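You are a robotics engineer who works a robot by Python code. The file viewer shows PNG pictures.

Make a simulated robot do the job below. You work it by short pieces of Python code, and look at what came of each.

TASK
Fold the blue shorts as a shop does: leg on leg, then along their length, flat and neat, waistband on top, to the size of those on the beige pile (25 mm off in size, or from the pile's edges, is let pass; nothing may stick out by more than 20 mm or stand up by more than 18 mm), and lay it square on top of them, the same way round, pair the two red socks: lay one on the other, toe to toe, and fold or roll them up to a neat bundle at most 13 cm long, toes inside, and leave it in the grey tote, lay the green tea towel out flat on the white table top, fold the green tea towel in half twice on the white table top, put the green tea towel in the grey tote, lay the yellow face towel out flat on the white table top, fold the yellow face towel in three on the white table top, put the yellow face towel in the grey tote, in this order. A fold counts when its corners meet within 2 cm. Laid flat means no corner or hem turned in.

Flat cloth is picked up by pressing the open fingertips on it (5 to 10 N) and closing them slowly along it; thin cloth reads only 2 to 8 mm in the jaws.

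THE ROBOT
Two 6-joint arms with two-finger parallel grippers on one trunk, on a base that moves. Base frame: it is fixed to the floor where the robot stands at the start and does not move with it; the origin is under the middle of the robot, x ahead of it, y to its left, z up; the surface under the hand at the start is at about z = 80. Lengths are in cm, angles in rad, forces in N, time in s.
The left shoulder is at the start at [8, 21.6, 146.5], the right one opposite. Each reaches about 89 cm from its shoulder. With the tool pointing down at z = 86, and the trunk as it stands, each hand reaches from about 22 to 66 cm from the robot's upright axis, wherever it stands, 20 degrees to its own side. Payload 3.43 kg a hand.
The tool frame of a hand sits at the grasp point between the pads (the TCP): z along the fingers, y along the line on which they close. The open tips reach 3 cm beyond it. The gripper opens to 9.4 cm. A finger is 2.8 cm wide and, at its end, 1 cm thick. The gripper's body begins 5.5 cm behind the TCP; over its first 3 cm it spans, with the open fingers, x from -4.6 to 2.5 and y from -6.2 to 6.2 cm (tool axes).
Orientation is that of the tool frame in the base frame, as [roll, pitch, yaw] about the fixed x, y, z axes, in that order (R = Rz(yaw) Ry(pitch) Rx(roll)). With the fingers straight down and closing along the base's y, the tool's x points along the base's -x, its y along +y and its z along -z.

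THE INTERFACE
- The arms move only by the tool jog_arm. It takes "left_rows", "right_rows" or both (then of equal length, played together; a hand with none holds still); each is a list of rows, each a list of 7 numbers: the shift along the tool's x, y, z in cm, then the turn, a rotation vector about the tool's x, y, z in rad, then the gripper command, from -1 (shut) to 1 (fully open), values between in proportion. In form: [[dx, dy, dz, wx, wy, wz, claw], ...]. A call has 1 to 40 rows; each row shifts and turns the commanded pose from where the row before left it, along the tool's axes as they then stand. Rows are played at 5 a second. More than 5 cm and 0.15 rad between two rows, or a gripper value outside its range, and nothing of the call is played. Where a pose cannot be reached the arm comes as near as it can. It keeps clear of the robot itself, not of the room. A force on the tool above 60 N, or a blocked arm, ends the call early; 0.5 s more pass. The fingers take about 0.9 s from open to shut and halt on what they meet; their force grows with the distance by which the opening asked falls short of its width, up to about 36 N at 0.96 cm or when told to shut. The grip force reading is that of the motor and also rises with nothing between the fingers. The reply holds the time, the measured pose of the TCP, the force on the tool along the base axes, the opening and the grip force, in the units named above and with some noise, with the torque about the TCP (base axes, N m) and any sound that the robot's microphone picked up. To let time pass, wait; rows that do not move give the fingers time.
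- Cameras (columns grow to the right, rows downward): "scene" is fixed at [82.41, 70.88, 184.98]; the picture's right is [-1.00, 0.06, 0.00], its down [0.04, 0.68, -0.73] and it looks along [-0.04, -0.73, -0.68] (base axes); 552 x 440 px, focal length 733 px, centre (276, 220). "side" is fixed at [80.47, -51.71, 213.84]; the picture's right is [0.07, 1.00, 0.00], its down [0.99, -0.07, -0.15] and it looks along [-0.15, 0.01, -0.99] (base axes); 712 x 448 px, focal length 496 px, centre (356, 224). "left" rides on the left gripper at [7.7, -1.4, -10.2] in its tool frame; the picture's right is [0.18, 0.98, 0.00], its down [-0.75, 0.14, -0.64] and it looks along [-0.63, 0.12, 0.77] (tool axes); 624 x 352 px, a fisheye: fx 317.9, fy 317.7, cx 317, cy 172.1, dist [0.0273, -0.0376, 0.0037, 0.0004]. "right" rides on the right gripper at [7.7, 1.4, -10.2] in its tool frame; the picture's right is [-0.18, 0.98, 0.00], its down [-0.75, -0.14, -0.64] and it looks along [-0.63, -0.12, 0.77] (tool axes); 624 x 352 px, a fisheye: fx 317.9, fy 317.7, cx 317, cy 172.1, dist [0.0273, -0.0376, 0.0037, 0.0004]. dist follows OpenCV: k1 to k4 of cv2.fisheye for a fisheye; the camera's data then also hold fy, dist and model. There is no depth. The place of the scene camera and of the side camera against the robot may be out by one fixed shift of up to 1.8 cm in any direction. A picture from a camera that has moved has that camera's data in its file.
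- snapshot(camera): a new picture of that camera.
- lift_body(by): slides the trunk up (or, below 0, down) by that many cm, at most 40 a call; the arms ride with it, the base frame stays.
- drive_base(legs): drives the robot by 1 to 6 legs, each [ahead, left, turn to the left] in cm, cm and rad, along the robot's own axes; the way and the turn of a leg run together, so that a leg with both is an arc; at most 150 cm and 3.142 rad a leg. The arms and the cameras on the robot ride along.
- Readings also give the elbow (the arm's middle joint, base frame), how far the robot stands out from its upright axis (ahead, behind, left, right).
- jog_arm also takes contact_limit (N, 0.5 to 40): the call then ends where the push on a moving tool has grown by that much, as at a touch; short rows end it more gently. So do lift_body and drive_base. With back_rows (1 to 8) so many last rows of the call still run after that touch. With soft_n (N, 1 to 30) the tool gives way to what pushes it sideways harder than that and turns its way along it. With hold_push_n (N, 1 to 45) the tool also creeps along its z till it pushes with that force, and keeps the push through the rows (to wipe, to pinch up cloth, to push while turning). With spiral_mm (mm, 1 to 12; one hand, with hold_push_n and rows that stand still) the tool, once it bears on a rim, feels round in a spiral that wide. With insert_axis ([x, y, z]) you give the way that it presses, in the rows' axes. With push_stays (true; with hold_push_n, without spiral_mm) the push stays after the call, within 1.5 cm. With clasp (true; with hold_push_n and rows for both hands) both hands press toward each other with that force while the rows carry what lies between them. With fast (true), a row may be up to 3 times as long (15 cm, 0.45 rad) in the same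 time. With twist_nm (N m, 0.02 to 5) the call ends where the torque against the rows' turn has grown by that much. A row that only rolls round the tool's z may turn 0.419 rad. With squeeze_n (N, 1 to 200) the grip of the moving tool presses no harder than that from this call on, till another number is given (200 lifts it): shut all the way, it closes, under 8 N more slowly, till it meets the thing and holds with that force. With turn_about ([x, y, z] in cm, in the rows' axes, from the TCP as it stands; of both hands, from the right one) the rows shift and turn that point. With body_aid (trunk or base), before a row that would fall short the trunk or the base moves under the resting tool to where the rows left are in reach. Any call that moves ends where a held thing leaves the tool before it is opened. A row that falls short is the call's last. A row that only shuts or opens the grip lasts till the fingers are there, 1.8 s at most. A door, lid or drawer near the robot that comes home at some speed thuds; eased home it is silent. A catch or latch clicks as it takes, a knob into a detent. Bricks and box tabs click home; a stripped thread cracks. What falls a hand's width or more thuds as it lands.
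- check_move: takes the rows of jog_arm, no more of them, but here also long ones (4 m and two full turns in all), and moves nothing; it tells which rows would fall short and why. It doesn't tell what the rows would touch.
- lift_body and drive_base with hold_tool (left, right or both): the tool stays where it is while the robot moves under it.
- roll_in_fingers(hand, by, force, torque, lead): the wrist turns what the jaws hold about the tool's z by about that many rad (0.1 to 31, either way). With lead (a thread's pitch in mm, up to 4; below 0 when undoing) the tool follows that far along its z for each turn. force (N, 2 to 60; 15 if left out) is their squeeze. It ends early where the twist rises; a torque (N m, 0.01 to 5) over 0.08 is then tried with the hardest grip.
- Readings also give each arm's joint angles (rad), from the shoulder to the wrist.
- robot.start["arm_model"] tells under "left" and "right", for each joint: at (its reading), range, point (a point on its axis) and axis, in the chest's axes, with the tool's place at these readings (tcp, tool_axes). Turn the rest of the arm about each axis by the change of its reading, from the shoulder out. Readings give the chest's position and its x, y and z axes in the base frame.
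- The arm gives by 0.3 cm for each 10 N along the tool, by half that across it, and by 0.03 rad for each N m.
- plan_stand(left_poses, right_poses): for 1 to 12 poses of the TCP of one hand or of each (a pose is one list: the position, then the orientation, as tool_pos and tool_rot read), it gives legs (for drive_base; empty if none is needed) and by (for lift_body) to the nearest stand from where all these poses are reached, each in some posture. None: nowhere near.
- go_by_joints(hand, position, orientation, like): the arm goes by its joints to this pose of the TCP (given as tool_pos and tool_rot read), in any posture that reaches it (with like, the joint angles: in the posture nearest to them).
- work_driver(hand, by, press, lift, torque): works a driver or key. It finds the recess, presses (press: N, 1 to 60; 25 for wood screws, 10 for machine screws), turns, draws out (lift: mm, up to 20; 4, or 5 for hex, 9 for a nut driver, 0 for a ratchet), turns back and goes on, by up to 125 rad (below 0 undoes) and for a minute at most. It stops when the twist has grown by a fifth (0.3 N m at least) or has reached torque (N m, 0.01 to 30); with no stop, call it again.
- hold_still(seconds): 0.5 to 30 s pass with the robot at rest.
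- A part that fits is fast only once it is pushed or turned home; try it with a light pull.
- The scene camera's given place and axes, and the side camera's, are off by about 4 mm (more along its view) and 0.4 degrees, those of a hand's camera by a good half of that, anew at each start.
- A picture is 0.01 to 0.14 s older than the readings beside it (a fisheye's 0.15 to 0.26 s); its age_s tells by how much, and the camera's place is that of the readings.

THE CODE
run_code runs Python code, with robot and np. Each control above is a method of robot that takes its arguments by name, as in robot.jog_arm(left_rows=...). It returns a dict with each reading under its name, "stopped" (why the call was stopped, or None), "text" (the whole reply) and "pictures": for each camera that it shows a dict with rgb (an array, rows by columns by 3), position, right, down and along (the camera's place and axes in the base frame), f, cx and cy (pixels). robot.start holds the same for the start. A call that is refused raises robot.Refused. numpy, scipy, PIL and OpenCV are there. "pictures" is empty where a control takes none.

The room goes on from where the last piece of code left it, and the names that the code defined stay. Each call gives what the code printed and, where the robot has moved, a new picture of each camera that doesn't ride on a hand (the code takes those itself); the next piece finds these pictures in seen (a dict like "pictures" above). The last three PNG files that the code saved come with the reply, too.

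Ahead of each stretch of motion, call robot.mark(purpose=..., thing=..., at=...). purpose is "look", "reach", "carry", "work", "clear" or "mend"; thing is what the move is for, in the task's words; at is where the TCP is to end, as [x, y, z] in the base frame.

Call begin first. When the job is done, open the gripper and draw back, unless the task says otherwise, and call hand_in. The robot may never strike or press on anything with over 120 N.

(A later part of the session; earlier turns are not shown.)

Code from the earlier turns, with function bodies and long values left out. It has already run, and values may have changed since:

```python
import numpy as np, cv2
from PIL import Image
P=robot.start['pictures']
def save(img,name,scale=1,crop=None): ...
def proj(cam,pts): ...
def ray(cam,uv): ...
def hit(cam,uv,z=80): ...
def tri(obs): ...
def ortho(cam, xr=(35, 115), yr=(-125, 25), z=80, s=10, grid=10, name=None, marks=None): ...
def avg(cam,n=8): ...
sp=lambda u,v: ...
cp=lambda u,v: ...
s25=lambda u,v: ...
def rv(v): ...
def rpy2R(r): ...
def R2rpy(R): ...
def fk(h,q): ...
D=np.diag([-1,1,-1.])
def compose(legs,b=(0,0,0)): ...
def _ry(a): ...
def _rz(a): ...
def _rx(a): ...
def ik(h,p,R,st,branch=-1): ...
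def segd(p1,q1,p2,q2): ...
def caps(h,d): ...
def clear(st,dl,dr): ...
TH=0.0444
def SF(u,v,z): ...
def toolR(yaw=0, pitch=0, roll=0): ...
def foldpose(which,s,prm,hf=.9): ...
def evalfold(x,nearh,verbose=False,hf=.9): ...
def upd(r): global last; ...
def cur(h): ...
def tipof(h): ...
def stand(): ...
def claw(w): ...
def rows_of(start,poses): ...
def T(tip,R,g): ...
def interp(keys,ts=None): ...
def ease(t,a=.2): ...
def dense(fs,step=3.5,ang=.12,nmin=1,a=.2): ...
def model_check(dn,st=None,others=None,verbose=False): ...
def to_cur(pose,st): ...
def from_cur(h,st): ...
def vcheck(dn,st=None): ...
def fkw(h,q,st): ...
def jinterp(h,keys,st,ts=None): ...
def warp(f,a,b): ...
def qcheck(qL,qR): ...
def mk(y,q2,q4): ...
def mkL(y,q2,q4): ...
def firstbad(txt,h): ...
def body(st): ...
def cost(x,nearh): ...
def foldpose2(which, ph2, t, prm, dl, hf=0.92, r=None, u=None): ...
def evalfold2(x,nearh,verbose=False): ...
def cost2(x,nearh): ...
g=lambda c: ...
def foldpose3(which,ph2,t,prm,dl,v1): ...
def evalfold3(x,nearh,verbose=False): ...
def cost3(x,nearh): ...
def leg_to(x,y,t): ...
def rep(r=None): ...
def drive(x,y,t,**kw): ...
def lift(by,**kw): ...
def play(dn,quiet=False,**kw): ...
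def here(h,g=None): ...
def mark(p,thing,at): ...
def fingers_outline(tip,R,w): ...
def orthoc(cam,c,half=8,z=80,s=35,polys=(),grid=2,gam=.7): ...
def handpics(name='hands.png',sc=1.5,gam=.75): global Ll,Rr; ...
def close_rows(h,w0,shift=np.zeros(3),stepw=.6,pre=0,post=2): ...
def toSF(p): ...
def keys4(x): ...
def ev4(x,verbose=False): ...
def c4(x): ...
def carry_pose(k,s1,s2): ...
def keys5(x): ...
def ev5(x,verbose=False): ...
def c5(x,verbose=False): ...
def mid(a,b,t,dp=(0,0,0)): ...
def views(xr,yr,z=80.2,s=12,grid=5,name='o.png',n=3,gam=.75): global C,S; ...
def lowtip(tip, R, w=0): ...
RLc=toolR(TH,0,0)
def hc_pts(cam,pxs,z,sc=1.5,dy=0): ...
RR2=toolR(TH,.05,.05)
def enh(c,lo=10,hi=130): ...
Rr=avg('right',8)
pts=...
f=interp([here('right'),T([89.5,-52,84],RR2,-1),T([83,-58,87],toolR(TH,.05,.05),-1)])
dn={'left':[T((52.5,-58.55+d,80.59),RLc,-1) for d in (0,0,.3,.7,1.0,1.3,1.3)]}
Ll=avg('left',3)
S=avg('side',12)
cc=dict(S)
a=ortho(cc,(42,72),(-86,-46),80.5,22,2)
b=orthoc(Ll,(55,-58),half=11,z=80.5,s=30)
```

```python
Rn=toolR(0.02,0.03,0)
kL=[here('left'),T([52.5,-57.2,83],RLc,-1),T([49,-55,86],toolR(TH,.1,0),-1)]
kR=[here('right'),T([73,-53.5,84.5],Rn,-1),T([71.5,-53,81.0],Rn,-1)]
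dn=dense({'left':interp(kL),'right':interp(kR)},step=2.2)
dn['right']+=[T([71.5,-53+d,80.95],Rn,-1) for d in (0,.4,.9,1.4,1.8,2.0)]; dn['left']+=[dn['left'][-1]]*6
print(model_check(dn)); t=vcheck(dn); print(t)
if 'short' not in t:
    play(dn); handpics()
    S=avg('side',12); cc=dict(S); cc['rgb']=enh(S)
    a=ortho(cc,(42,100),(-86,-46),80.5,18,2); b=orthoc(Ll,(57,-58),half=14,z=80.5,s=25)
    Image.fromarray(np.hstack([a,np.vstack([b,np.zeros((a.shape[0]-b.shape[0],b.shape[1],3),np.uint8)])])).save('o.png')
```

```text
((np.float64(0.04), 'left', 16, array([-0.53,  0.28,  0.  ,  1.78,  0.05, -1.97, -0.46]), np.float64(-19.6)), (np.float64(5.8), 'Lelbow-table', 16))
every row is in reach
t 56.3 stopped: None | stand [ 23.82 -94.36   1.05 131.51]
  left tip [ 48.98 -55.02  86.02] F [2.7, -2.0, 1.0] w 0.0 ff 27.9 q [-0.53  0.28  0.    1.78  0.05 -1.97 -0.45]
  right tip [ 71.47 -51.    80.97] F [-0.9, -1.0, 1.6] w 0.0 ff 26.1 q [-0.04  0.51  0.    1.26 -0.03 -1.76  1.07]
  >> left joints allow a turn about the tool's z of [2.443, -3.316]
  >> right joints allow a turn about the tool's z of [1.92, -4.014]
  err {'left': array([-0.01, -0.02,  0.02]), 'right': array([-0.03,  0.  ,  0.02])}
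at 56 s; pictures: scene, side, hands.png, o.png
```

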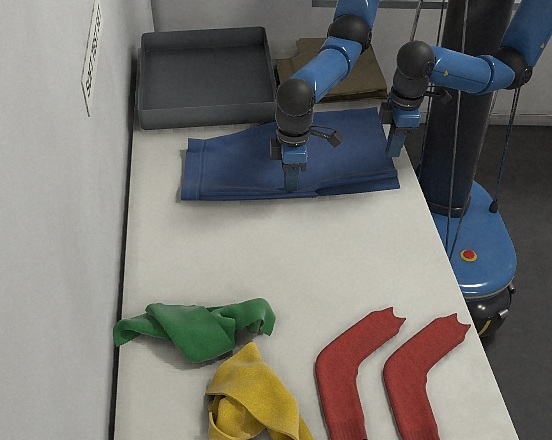

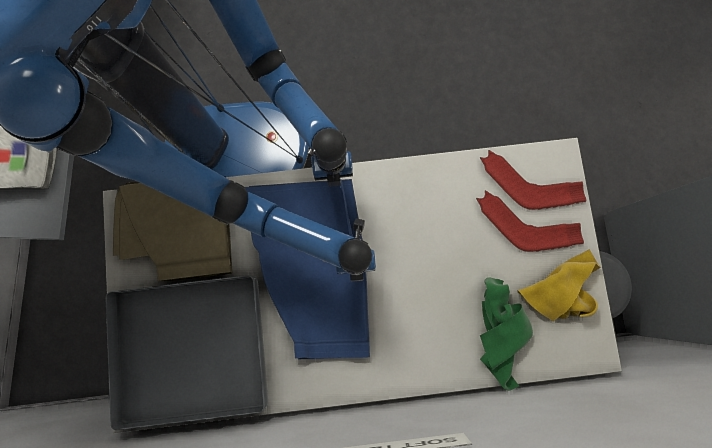

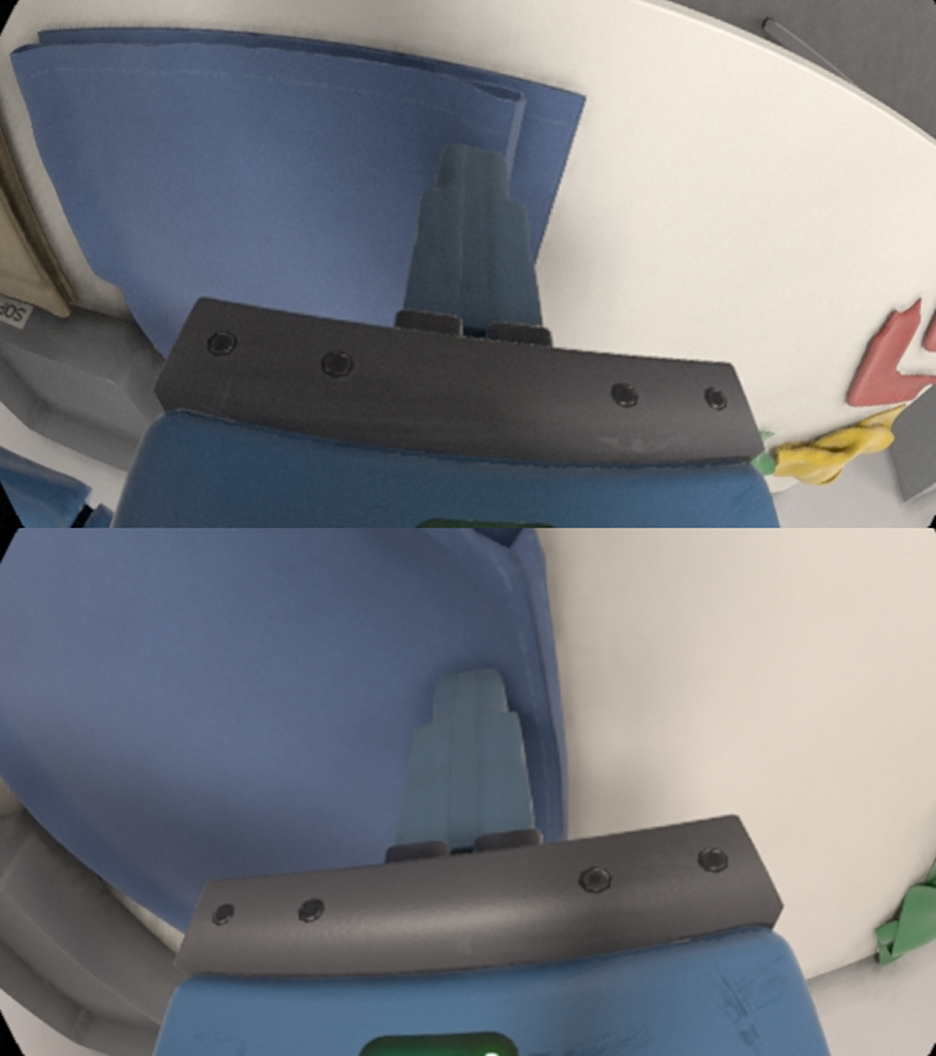

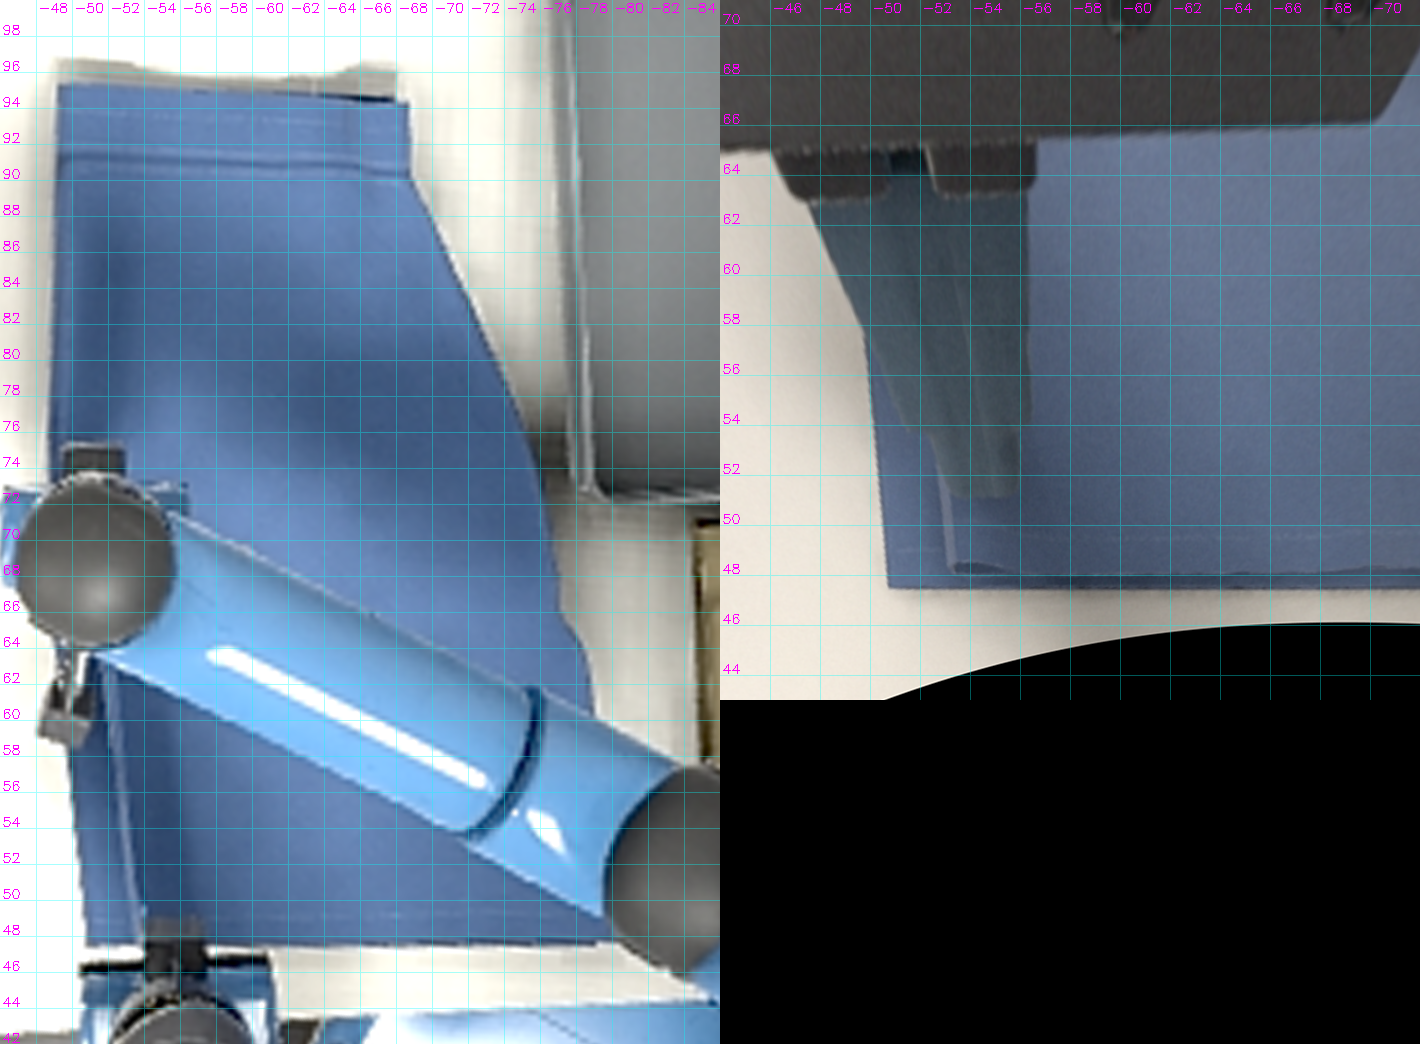

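```python
def Rpx(h,yaw,pitch=0):
    # closing along the yaw frame's x, camera on the hand's outer side; pitch>0: fingers point ahead
    return _rz(yaw)@_ry(-pitch)@_rz(-np.pi/2 if h=='left' else np.pi/2)@D
print(Rpx('left',0).round(2))
A0=-0.026; A1=0.047
pin={'left':np.array([68.0,-52.4,80.5]),'right':np.array([67.5,-72.9,80.5])}
for bx,H in ((4,134),(6,136),(8,138),(8,134),(10,138),(2,132)):
    s1=np.array([bx,-62.5,A0,H]); out=[]
    for nm,dz,pit in (('pin',0,0),('hover',8,0),('top',28,.7)):
        ds={}
        for h in pin:
            k=T(pin[h]+[0,0,dz],Rpx(h,A0,pit),-1); q,m,d=ik(h,k[0],k[1],s1); ds[h]=d
        out.append((nm,round(m,2),round(clear(s1,ds['left'],ds['right'])[0],1)))
    s2=np.array([bx+1.5,-102,A1,H])
    for nm,x,z,pit in (('touch',70,107,.7),('mid',58,95,.9),('end',47,84,1.1),('out',42,86,1.1)):
        ds={}
        for h,y in (('left',-89.5),('right',-110)):
            k=T([x,y,z],Rpx(h,A1,pit),-1); q,m,d=ik(h,k[0],k[1],s2); ds[h]=d
        out.append((nm,round(m,2),round(clear(s2,ds['left'],ds['right'])[0],1)))
    print(bx,H,[(a,float(b),float(c)) for a,b,c in out],q.round(2))
```

```text
[[-0.  1.  0.]
 [ 1.  0.  0.]
 [ 0.  0. -1.]]
4 134 [('pin', 0.37, 11.5), ('hover', 0.2, 11.5), ('top', 0.21, 11.4), ('touch', 0.25, 11.0), ('mid', 0.35, 5.6), ('end', 0.21, 8.5), ('out', -0.06, 6.0)] [-1.03 -0.61  0.    2.12 -1.06 -1.06 -0.21]
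6 136 [('pin', 0.45, 11.5), ('hover', 0.2, 11.5), ('top', 0.23, 11.5), ('touch', 0.27, 11.5), ('mid', 0.35, 7.7), ('end', 0.11, 7.9), ('out', -0.19, 4.3)] [-1.16 -0.62  0.    2.06 -1.11 -1.15 -0.07]
8 138 [('pin', 0.47, 11.5), ('hover', 0.21, 11.5), ('top', 0.26, 11.5), ('touch', 0.3, 11.5), ('mid', 0.36, 9.7), ('end', 0.0, 6.8), ('out', -0.34, 2.5)] [-1.31 -0.62  0.    2.   -1.13 -1.26  0.06]
8 134 [('pin', 0.34, 11.5), ('hover', 0.1, 11.5), ('top', 0.14, 10.0), ('touch', 0.19, 9.6), ('mid', 0.26, 5.9), ('end', 0.0, 6.8), ('out', -0.34, 2.5)] [-1.31 -0.65  0.    2.14 -1.1  -1.3  -0.05]
10 138 [('pin', 0.42, 11.5), ('hover', 0.18, 11.5), ('top', 0.23, 11.5), ('touch', 0.28, 11.5), ('mid', 0.32, 9.7), ('end', -0.12, 5.2), ('out', -0.5, 0.9)] [-1.47 -0.63  0.    2.   -1.12 -1.4   0.13]
2 132 [('pin', 0.29, 11.5), ('hover', 0.2, 11.5), ('top', 0.19, 11.0), ('touch', 0.23, 10.5), ('mid', 0.35, 3.6), ('end', 0.29, 6.0), ('out', 0.06, 7.4)] [-0.91 -0.59  0.    2.17 -0.99 -1.   -0.36]
at 56 s; pictures: none, as the robot has not moved
```

```python
S0=P['side']; C0=P['scene']
print(tri([(S0,(64,239)),(C0,(312,6))]), tri([(S0,(60,238)),(C0,(312,0))]))
for z in (80,95,110): print(z,hit(S0,(60,238),z).round(1),hit(S0,(88,0),z).round(1),hit(C0,(312,6),z).round(1),hit(C0,(550,10),z).round(1))
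save(g(S0),'s.png',3,(0,0,160,448)); save(g(C0),'c.png',4,(260,0,552,140))
```

```text
(array([  59.69688209, -126.8114552 ,   85.12163659]), [np.float64(0.10846817895077604), np.float64(0.10846817895077583)]) (array([  59.72400871, -126.72445333,   87.03908847]), [np.float64(0.15442863012977273), np.float64(0.15442863012975971)])
80 [  58.4 -130.9   80. ] [ -11.7 -124.3   80. ] [  58.6 -136.9   80. ] [ -13.2 -129.9   80. ]
95 [  60.9 -122.    95. ] [  -1.3 -116.1   95. ] [  62.  -107.2   95. ] [   0.4 -101.2   95. ]
110 [  63.4 -113.1  110. ] [   9. -108.  110.] [ 65.4 -77.5 110. ] [ 14.1 -72.5 110. ]
at 56 s; pictures: s.png, c.png
```

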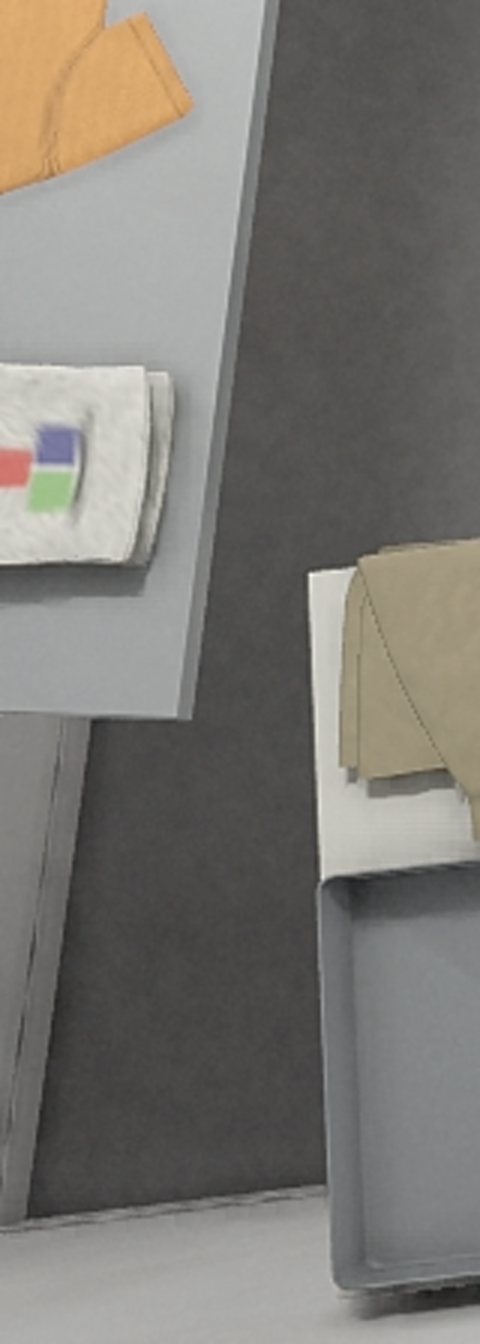

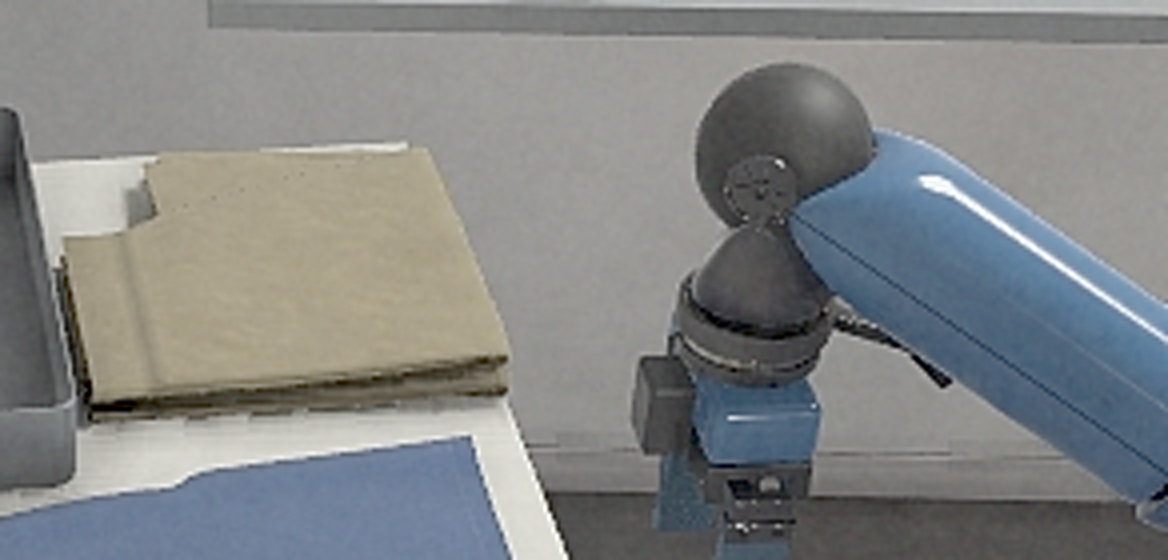

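```python
mark('reach','blue shorts',pin['left']+[0,0,3])
lift(6.5)
st=stand(); s1=np.array([8,-62.5,A0,st[3]])
tg={h:carry_pose(T(pin[h]+[0,0,9],Rpx(h,A0,0),claw(5)),s1,st) for h in pin}
fs={h:jinterp(h,[here(h),tg[h]],st) for h in pin}
dn=dense(fs,step=4,ang=.14); print(len(dn['left']),model_check(dn),[min((k[0]+3*k[1][:,2])[2] for k in dn[h]) for h in dn]); t=vcheck(dn); print(t)
print([tg[h][0].round(1) for h in tg])
if 'short' not in t:
    play(dn); drive(*s1[:3]); handpics()
    views((38,100),(-90,-40),z=80.7)
```

```text
t 57.7 stopped: None | stand [ 23.83 -94.33   1.05 137.94]
  left tip [ 48.99 -55.02  92.47] F [1.7, -0.6, -1.1] w 0.0 ff 28.3 q [-0.54  0.29  0.    1.78  0.05 -1.98 -0.45]
  right tip [ 71.5  -50.93  87.41] F [-1.5, -0.9, 0.9] w 0.0 ff 25.8 q [-0.04  0.51  0.    1.26 -0.02 -1.76  1.07]
24 ((np.float64(0.03), 'left', 0, array([-0.53,  0.29,  0.  ,  1.77,  0.05, -1.97, -0.46]), np.float64(-19.5)), (np.float64(7.0), 'Lgb-Rcam', 5)) [np.float64(89.49999933329205), np.float64(87.42264545849804)]
every row is in reach
[array([ 43.2, -36.7,  92.5]), array([ 61. , -46.8,  92.5])]
t 62.8 stopped: None | stand [ 23.82 -94.33   1.05 137.95]
  left tip [ 43.19 -36.66  89.56] F [1.4, 0.2, 1.0] w 4.91 ff 0.1 q [-0.19  0.51  0.    1.33  0.   -1.83 -1.38]
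  right tip [ 61.1  -46.69  89.46] F [-0.2, -1.7, -0.2] w 4.91 ff 0.0 q [-0.24  0.54  0.    1.28 -0.   -1.82 -1.33]
  >> left joints allow a turn about the tool's z of [1.571, -4.363]
  >> right joints allow a turn about the tool's z of [4.189, -1.571]
  err {'left': array([-0.03, -0.02,  0.06]), 'right': array([ 0.04,  0.09, -0.04])}
t 66.1 stopped: None | stand [  8.11 -62.9   -0.02 137.95]
  left tip [ 68.12 -52.99  89.57] F [1.2, 1.0, -0.8] w 4.91 ff 0.0 q [-0.19  0.51  0.    1.33  0.   -1.84 -1.38]
  right tip [ 67.66 -73.48  89.47] F [-0.5, 0.0, 1.5] w 4.91 ff 0.0 q [-0.24  0.54  0.    1.28 -0.   -1.83 -1.33]
at 66 s; pictures: scene, side, hands.png, o.png
```

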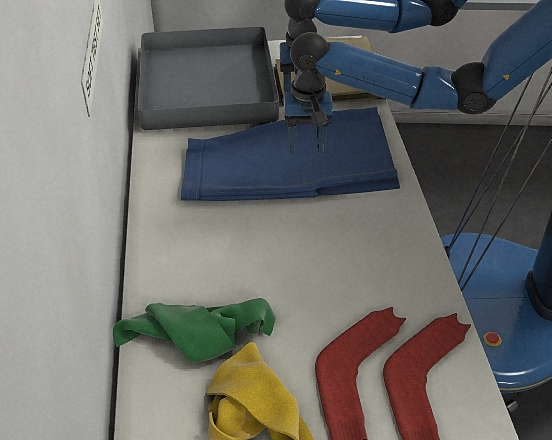

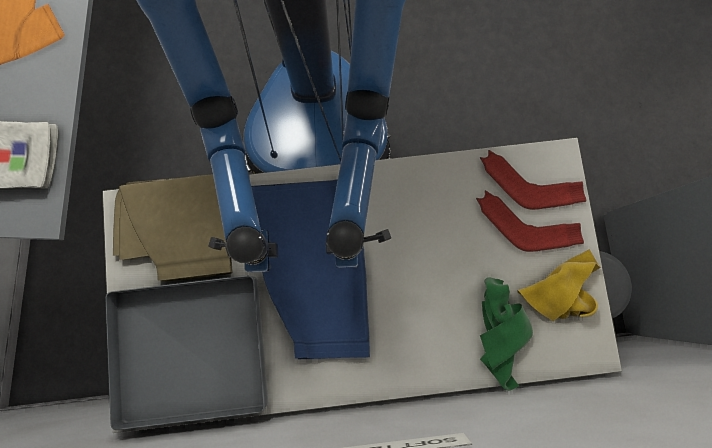

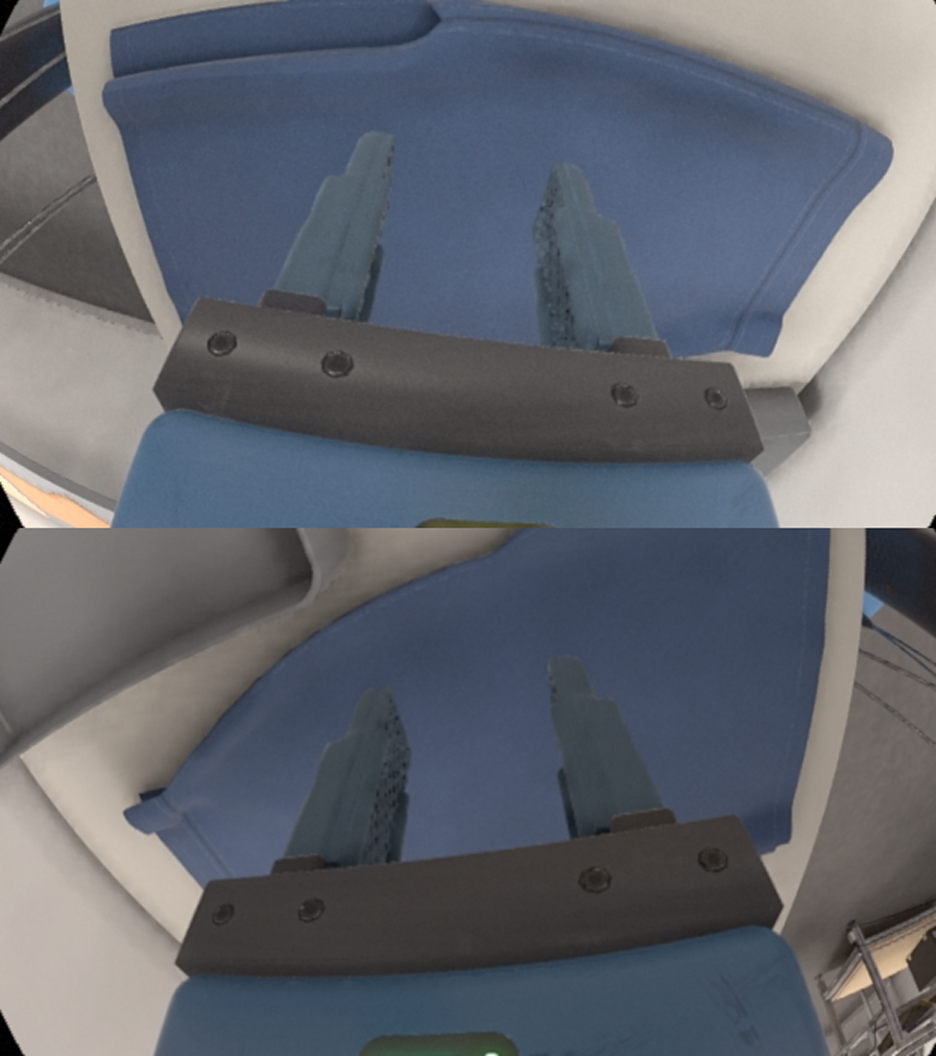

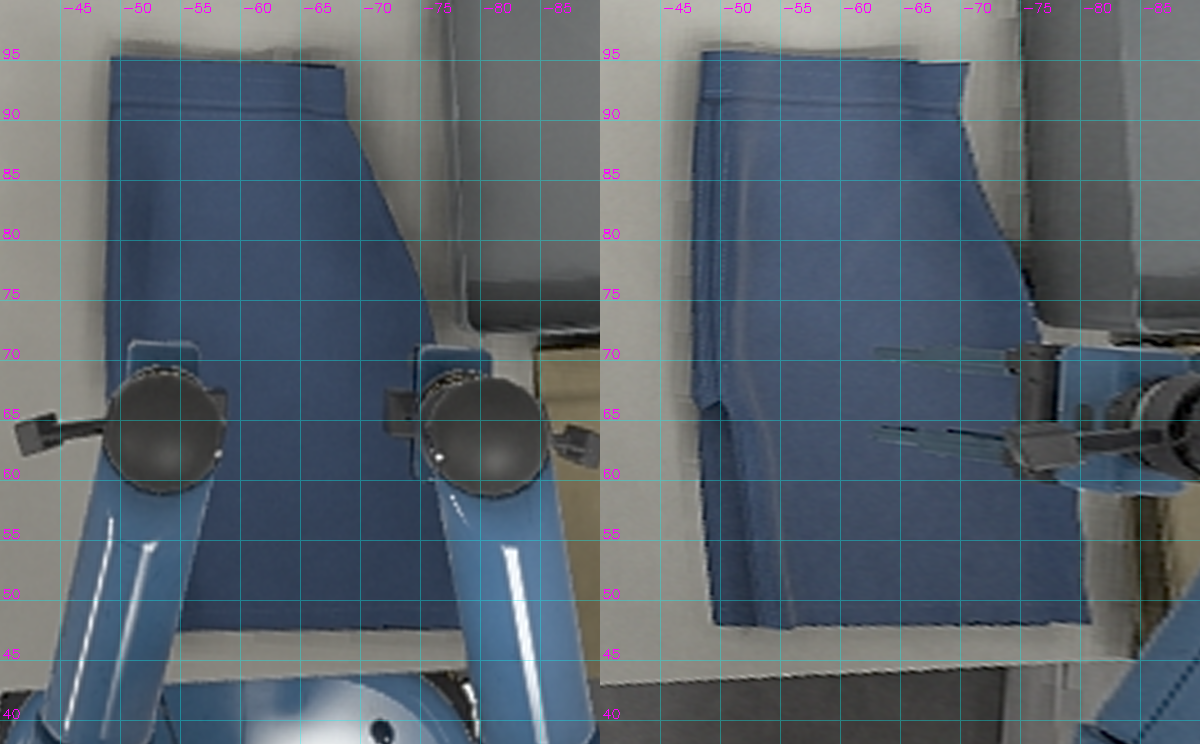

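```python
pin={'left':np.array([68.1,-53.2,81.2]),'right':np.array([67.4,-72.5,81.2])}
dn=dense({h:interp([here(h),T(pin[h],Rpx(h,A0,0),claw(5.4))]) for h in pin},step=2.2); print(model_check(dn))
play(dn,quiet=True)
r=play({h:close_rows(h,5.4,pre=6,post=3) for h in pin},hold_push_n=8)
handpics(); views((38,100),(-90,-40),z=80.7)
```

```text
((np.float64(0.2), 'left', 0, array([-0.19,  0.51,  0.  ,  1.3 ,  0.  , -1.8 , -1.38]), np.float64(-9.7)), (np.float64(10.3), 'Lfa-Rfa', 4))
t 72.6 stopped: None | stand [  7.9  -62.82  -0.02 137.95]
  left tip [ 68.12 -53.19  80.46] F [2.9, -0.8, 6.5] w 1.17 ff 35.6 q [-0.2   0.52  0.    1.03  0.   -1.54 -1.38]
  right tip [ 67.45 -72.33  80.53] F [0.1, 1.4, 8.1] w 0.81 ff 36.2 q [-0.26  0.53  0.    1.    0.   -1.53 -1.32]
  >> left_mean force [2.0, -1.06, 6.55]
  >> right_mean force [0.26, 0.7, 6.84]
  >> left joints allow a turn about the tool's z of [1.571, -4.363]
  >> right joints allow a turn about the tool's z of [4.189, -1.571]
  err {'left': array([ 0.02, -0.07, -0.72]), 'right': array([ 0.02,  0.03, -0.66])}
at 73 s; pictures: scene, side, hands.png, o.png
```

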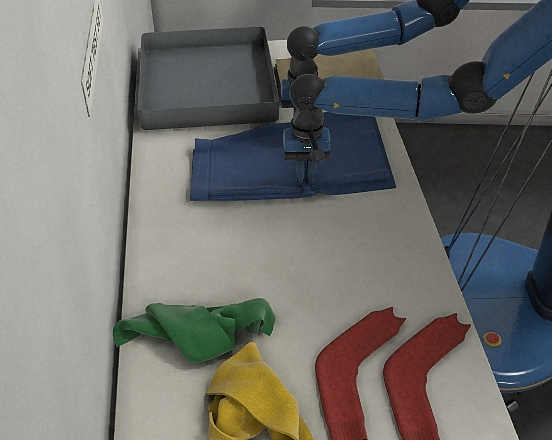

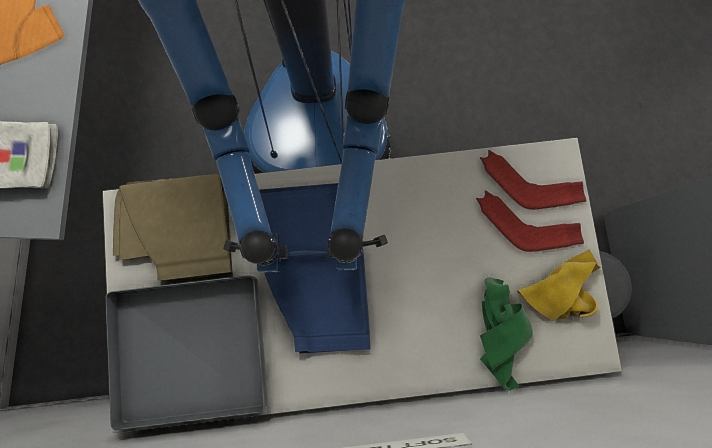

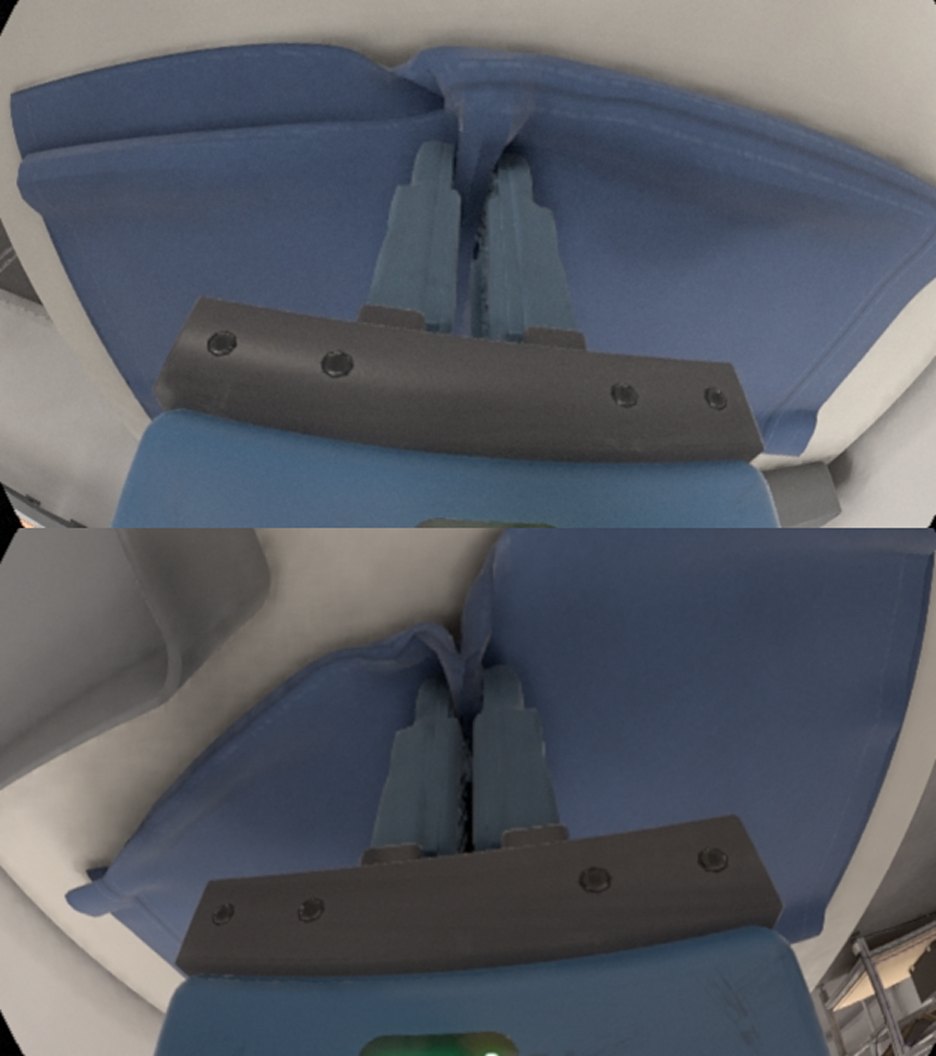

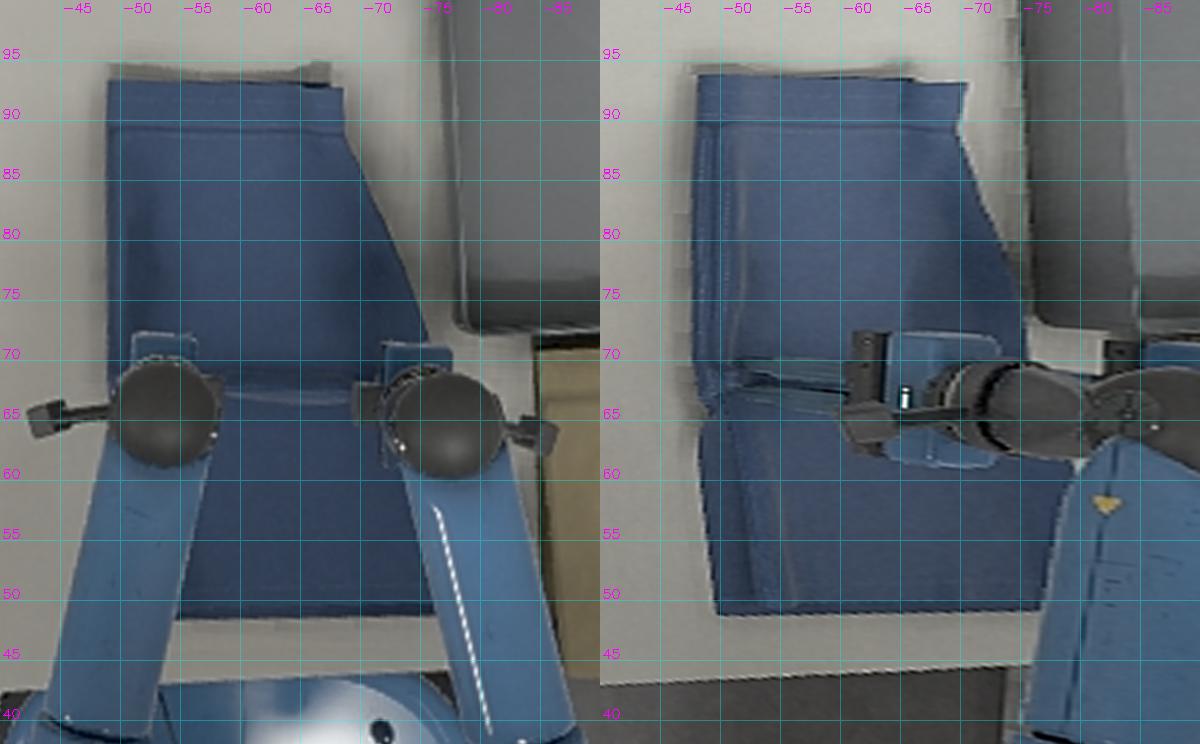

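```python
mark('work','blue shorts',tipof('left')+[0,0,31])
p0={h:tipof(h) for h in pin}
dn=dense({h:interp([here(h),T(p0[h]+[0,0,9],Rpx(h,A0,0.05),-1)]) for h in pin},step=1.8); print(model_check(dn))
play(dn); handpics(); save(g(avg('scene',3)),'c.png',5,(170,60,420,215))
```

```text
((np.float64(0.21), 'left', 6, array([-0.2 ,  0.49,  0.  ,  1.36, -0.01, -1.8 , -1.37]), np.float64(-10.7)), (np.float64(10.2), 'Lfa-Rwr', 6))
t 74.6 stopped: None | stand [  8.14 -62.81  -0.02 137.95]
  left tip [ 68.09 -53.17  88.96] F [0.3, -0.4, -3.1] w 1.1 ff 34.4 q [-0.2   0.48  0.    1.35 -0.   -1.8  -1.37]
  right tip [ 67.47 -72.3   89.04] F [-0.8, 0.9, -0.4] w 0.79 ff 35.2 q [-0.26  0.51  0.    1.32 -0.01 -1.79 -1.31]
  >> left joints allow a turn about the tool's z of [1.571, -4.363]
  >> right joints allow a turn about the tool's z of [4.189, -1.571]
  err {'left': array([-0.  ,  0.02, -0.5 ]), 'right': array([ 0.06,  0.04, -0.49])}
at 75 s; pictures: scene, side, hands.png, c.png
```

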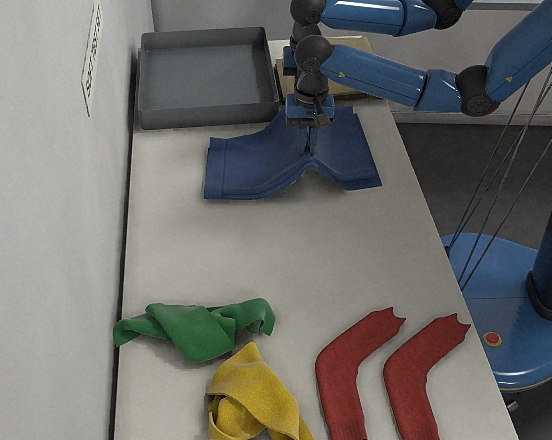

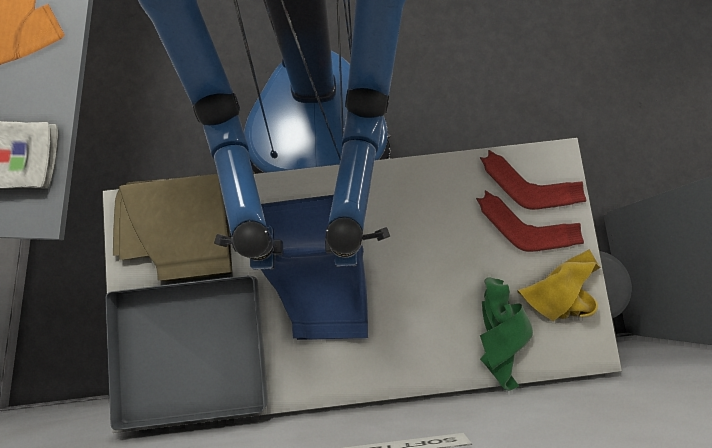

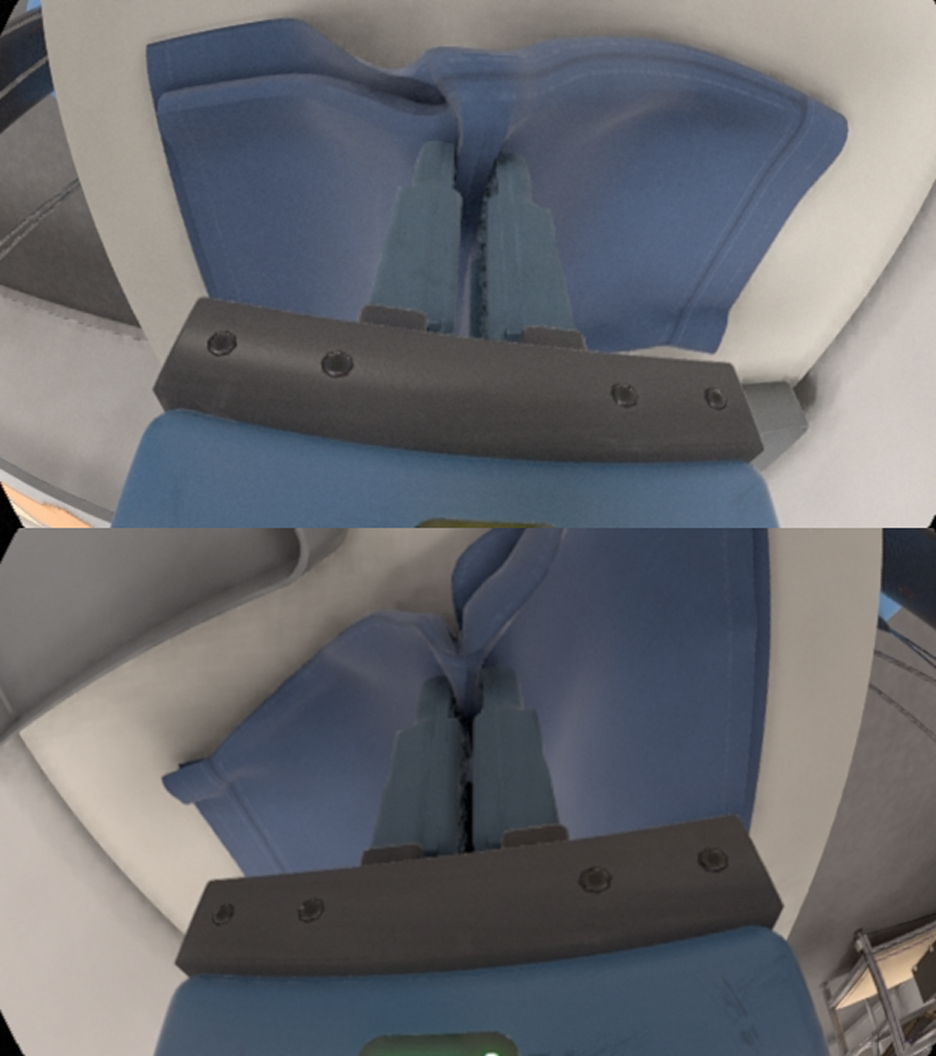

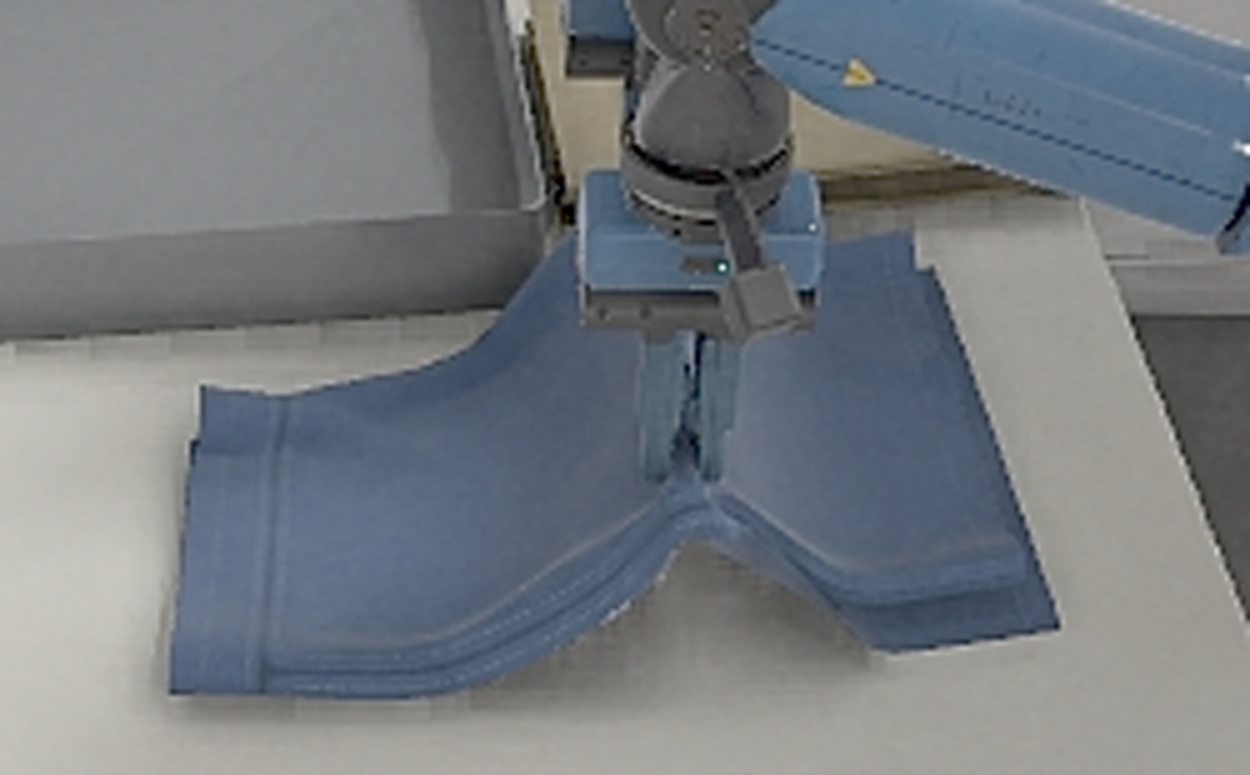

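```python
p0={h:tipof(h) for h in pin}
dn=dense({h:interp([here(h),T(p0[h]+[0.3,0,11],Rpx(h,A0,0.38),-1),T(p0[h]+[1.0,0,21],Rpx(h,A0,0.62),-1)]) for h in pin},step=2.2); print(model_check(dn)); t=vcheck(dn); print(t)
if 'short' not in t:
    play(dn); handpics(); save(g(avg('scene',3)),'c.png',5,(190,0,420,215))
```

```text
((np.float64(0.13), 'left', 11, array([-0.26,  0.41,  0.  ,  2.07, -0.16, -1.87, -1.41]), np.float64(-27.0)), (np.float64(10.1), 'Lwr-Rwr', 2))
every row is in reach
t 78.2 stopped: None | stand [  8.15 -62.81  -0.02 137.95]
  left tip [ 68.98 -53.27 109.95] F [0.7, -2.0, -2.4] w 1.1 ff 34.8 q [-0.26  0.41  0.    2.07 -0.17 -1.87 -1.4 ]
  right tip [ 68.33 -72.22 110.03] F [0.3, -0.9, -0.6] w 0.75 ff 33.5 q [-0.35  0.43  0.    2.04 -0.22 -1.87 -1.35]
  >> left joints allow a turn about the tool's z of [1.571, -4.363]
  >> right joints allow a turn about the tool's z of [4.363, -1.571]
  err {'left': array([-0.12, -0.1 , -0.02]), 'right': array([-0.15,  0.11, -0.01])}
at 80 s; pictures: scene, side, hands.png, c.png
```

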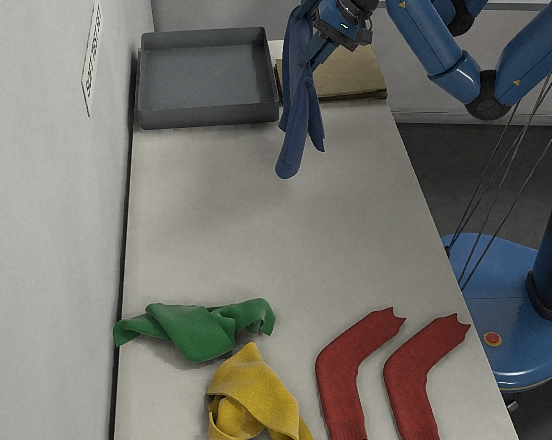

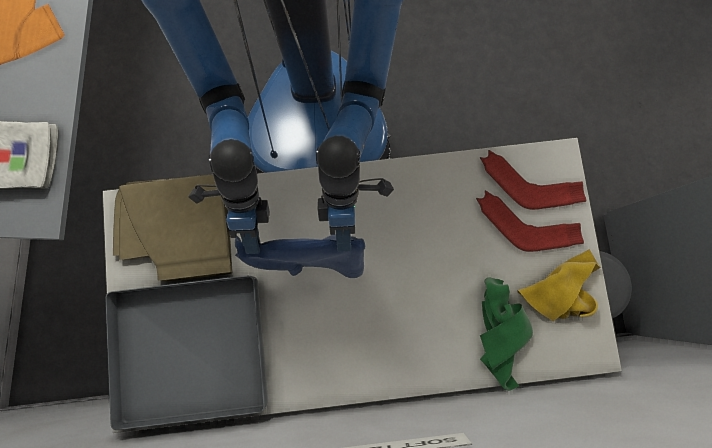

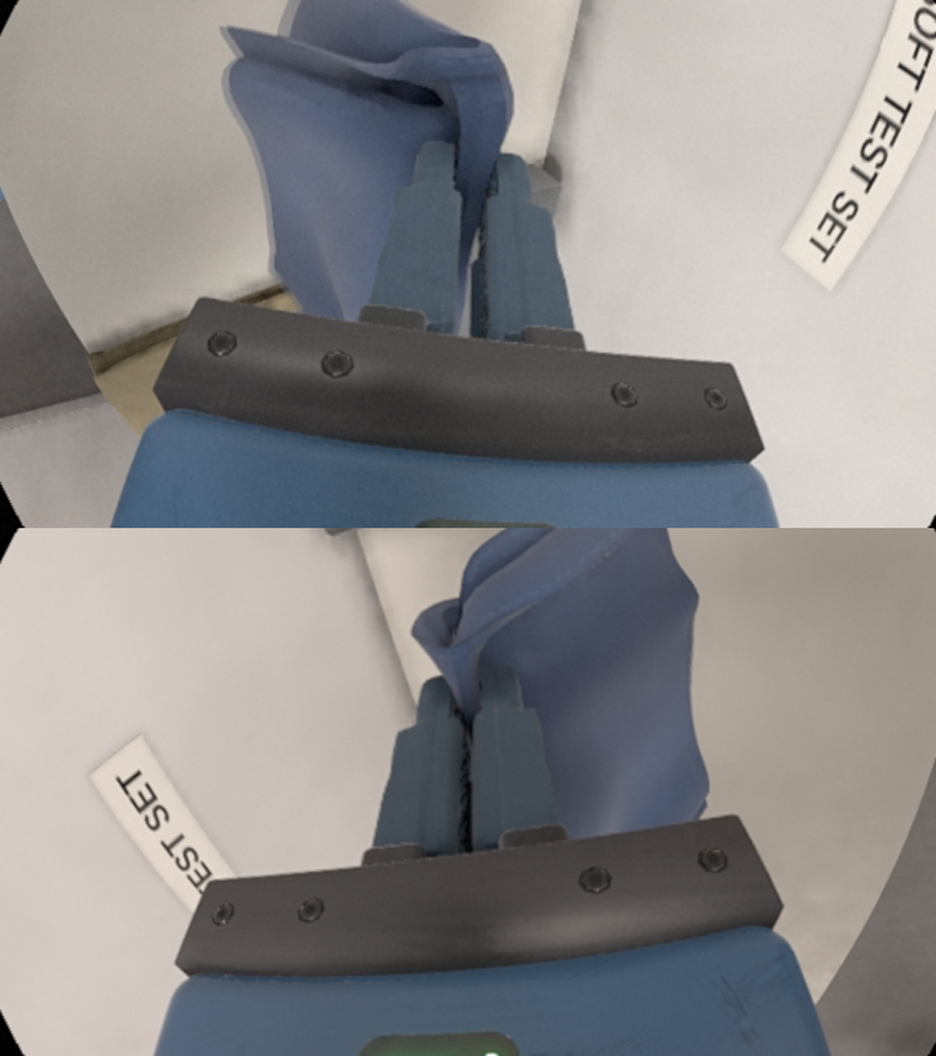

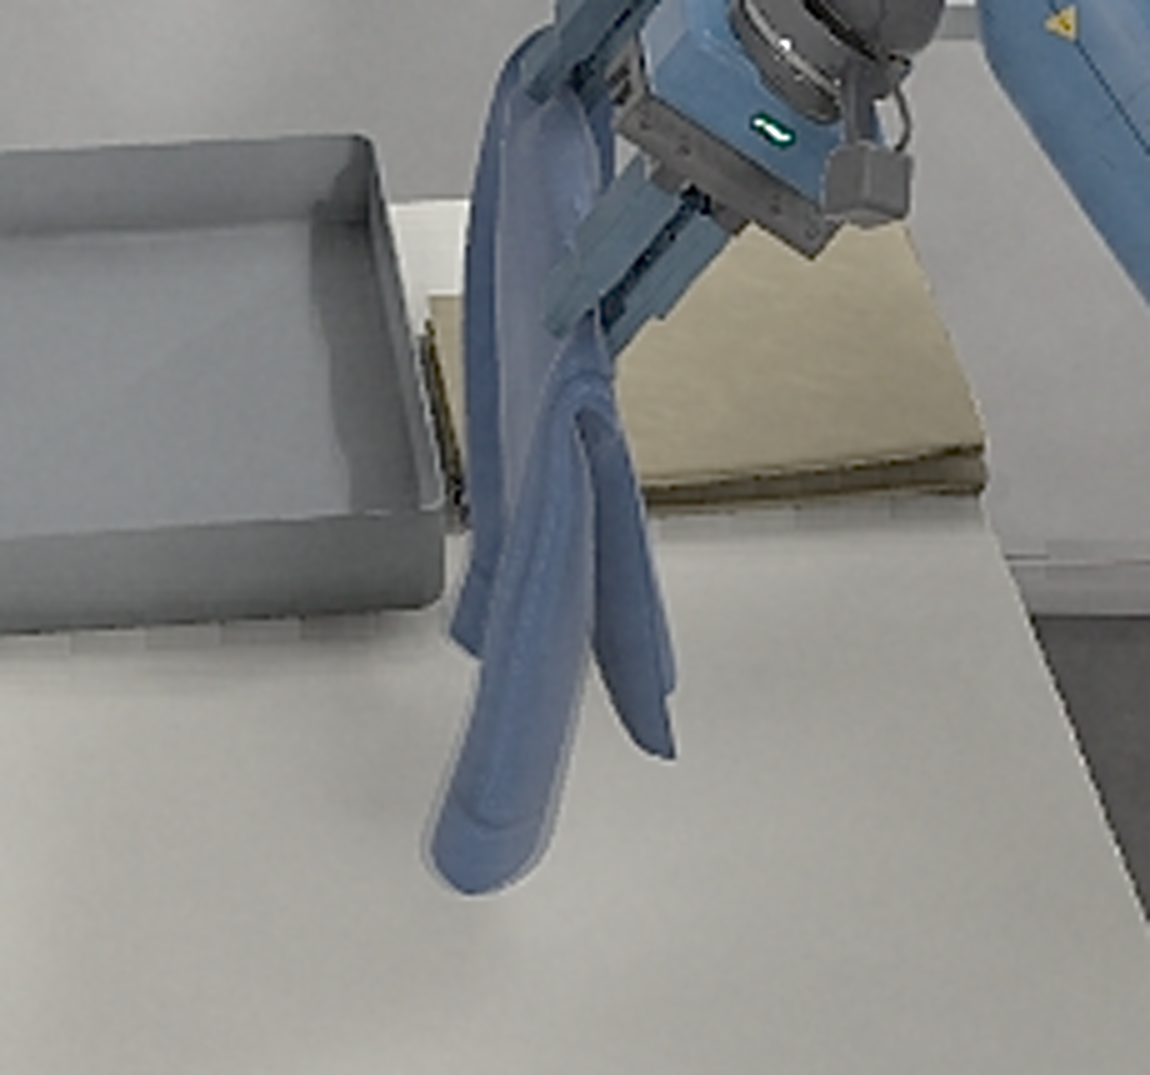

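```python
mark('carry','blue shorts',[45,-90,86])
drive(-2,-97.5,0.05); handpics(); views((38,80),(-122,-78),z=82.2,s=16,grid=2)
```

```text
t 82.6 stopped: None | stand [ -1.86 -97.11   0.04 137.95]
  left tip [ 58.13 -83.29 109.91] F [0.7, -5.0, -1.7] w 1.1 ff 34.5 q [-0.26  0.41  0.    2.07 -0.16 -1.87 -1.4 ]
  right tip [  58.8  -102.29  110.01] F [-0.4, 0.8, 0.2] w 0.75 ff 33.7 q [-0.35  0.43  0.    2.04 -0.22 -1.87 -1.35]
at 84 s; pictures: scene, side, hands.png, o.png
```

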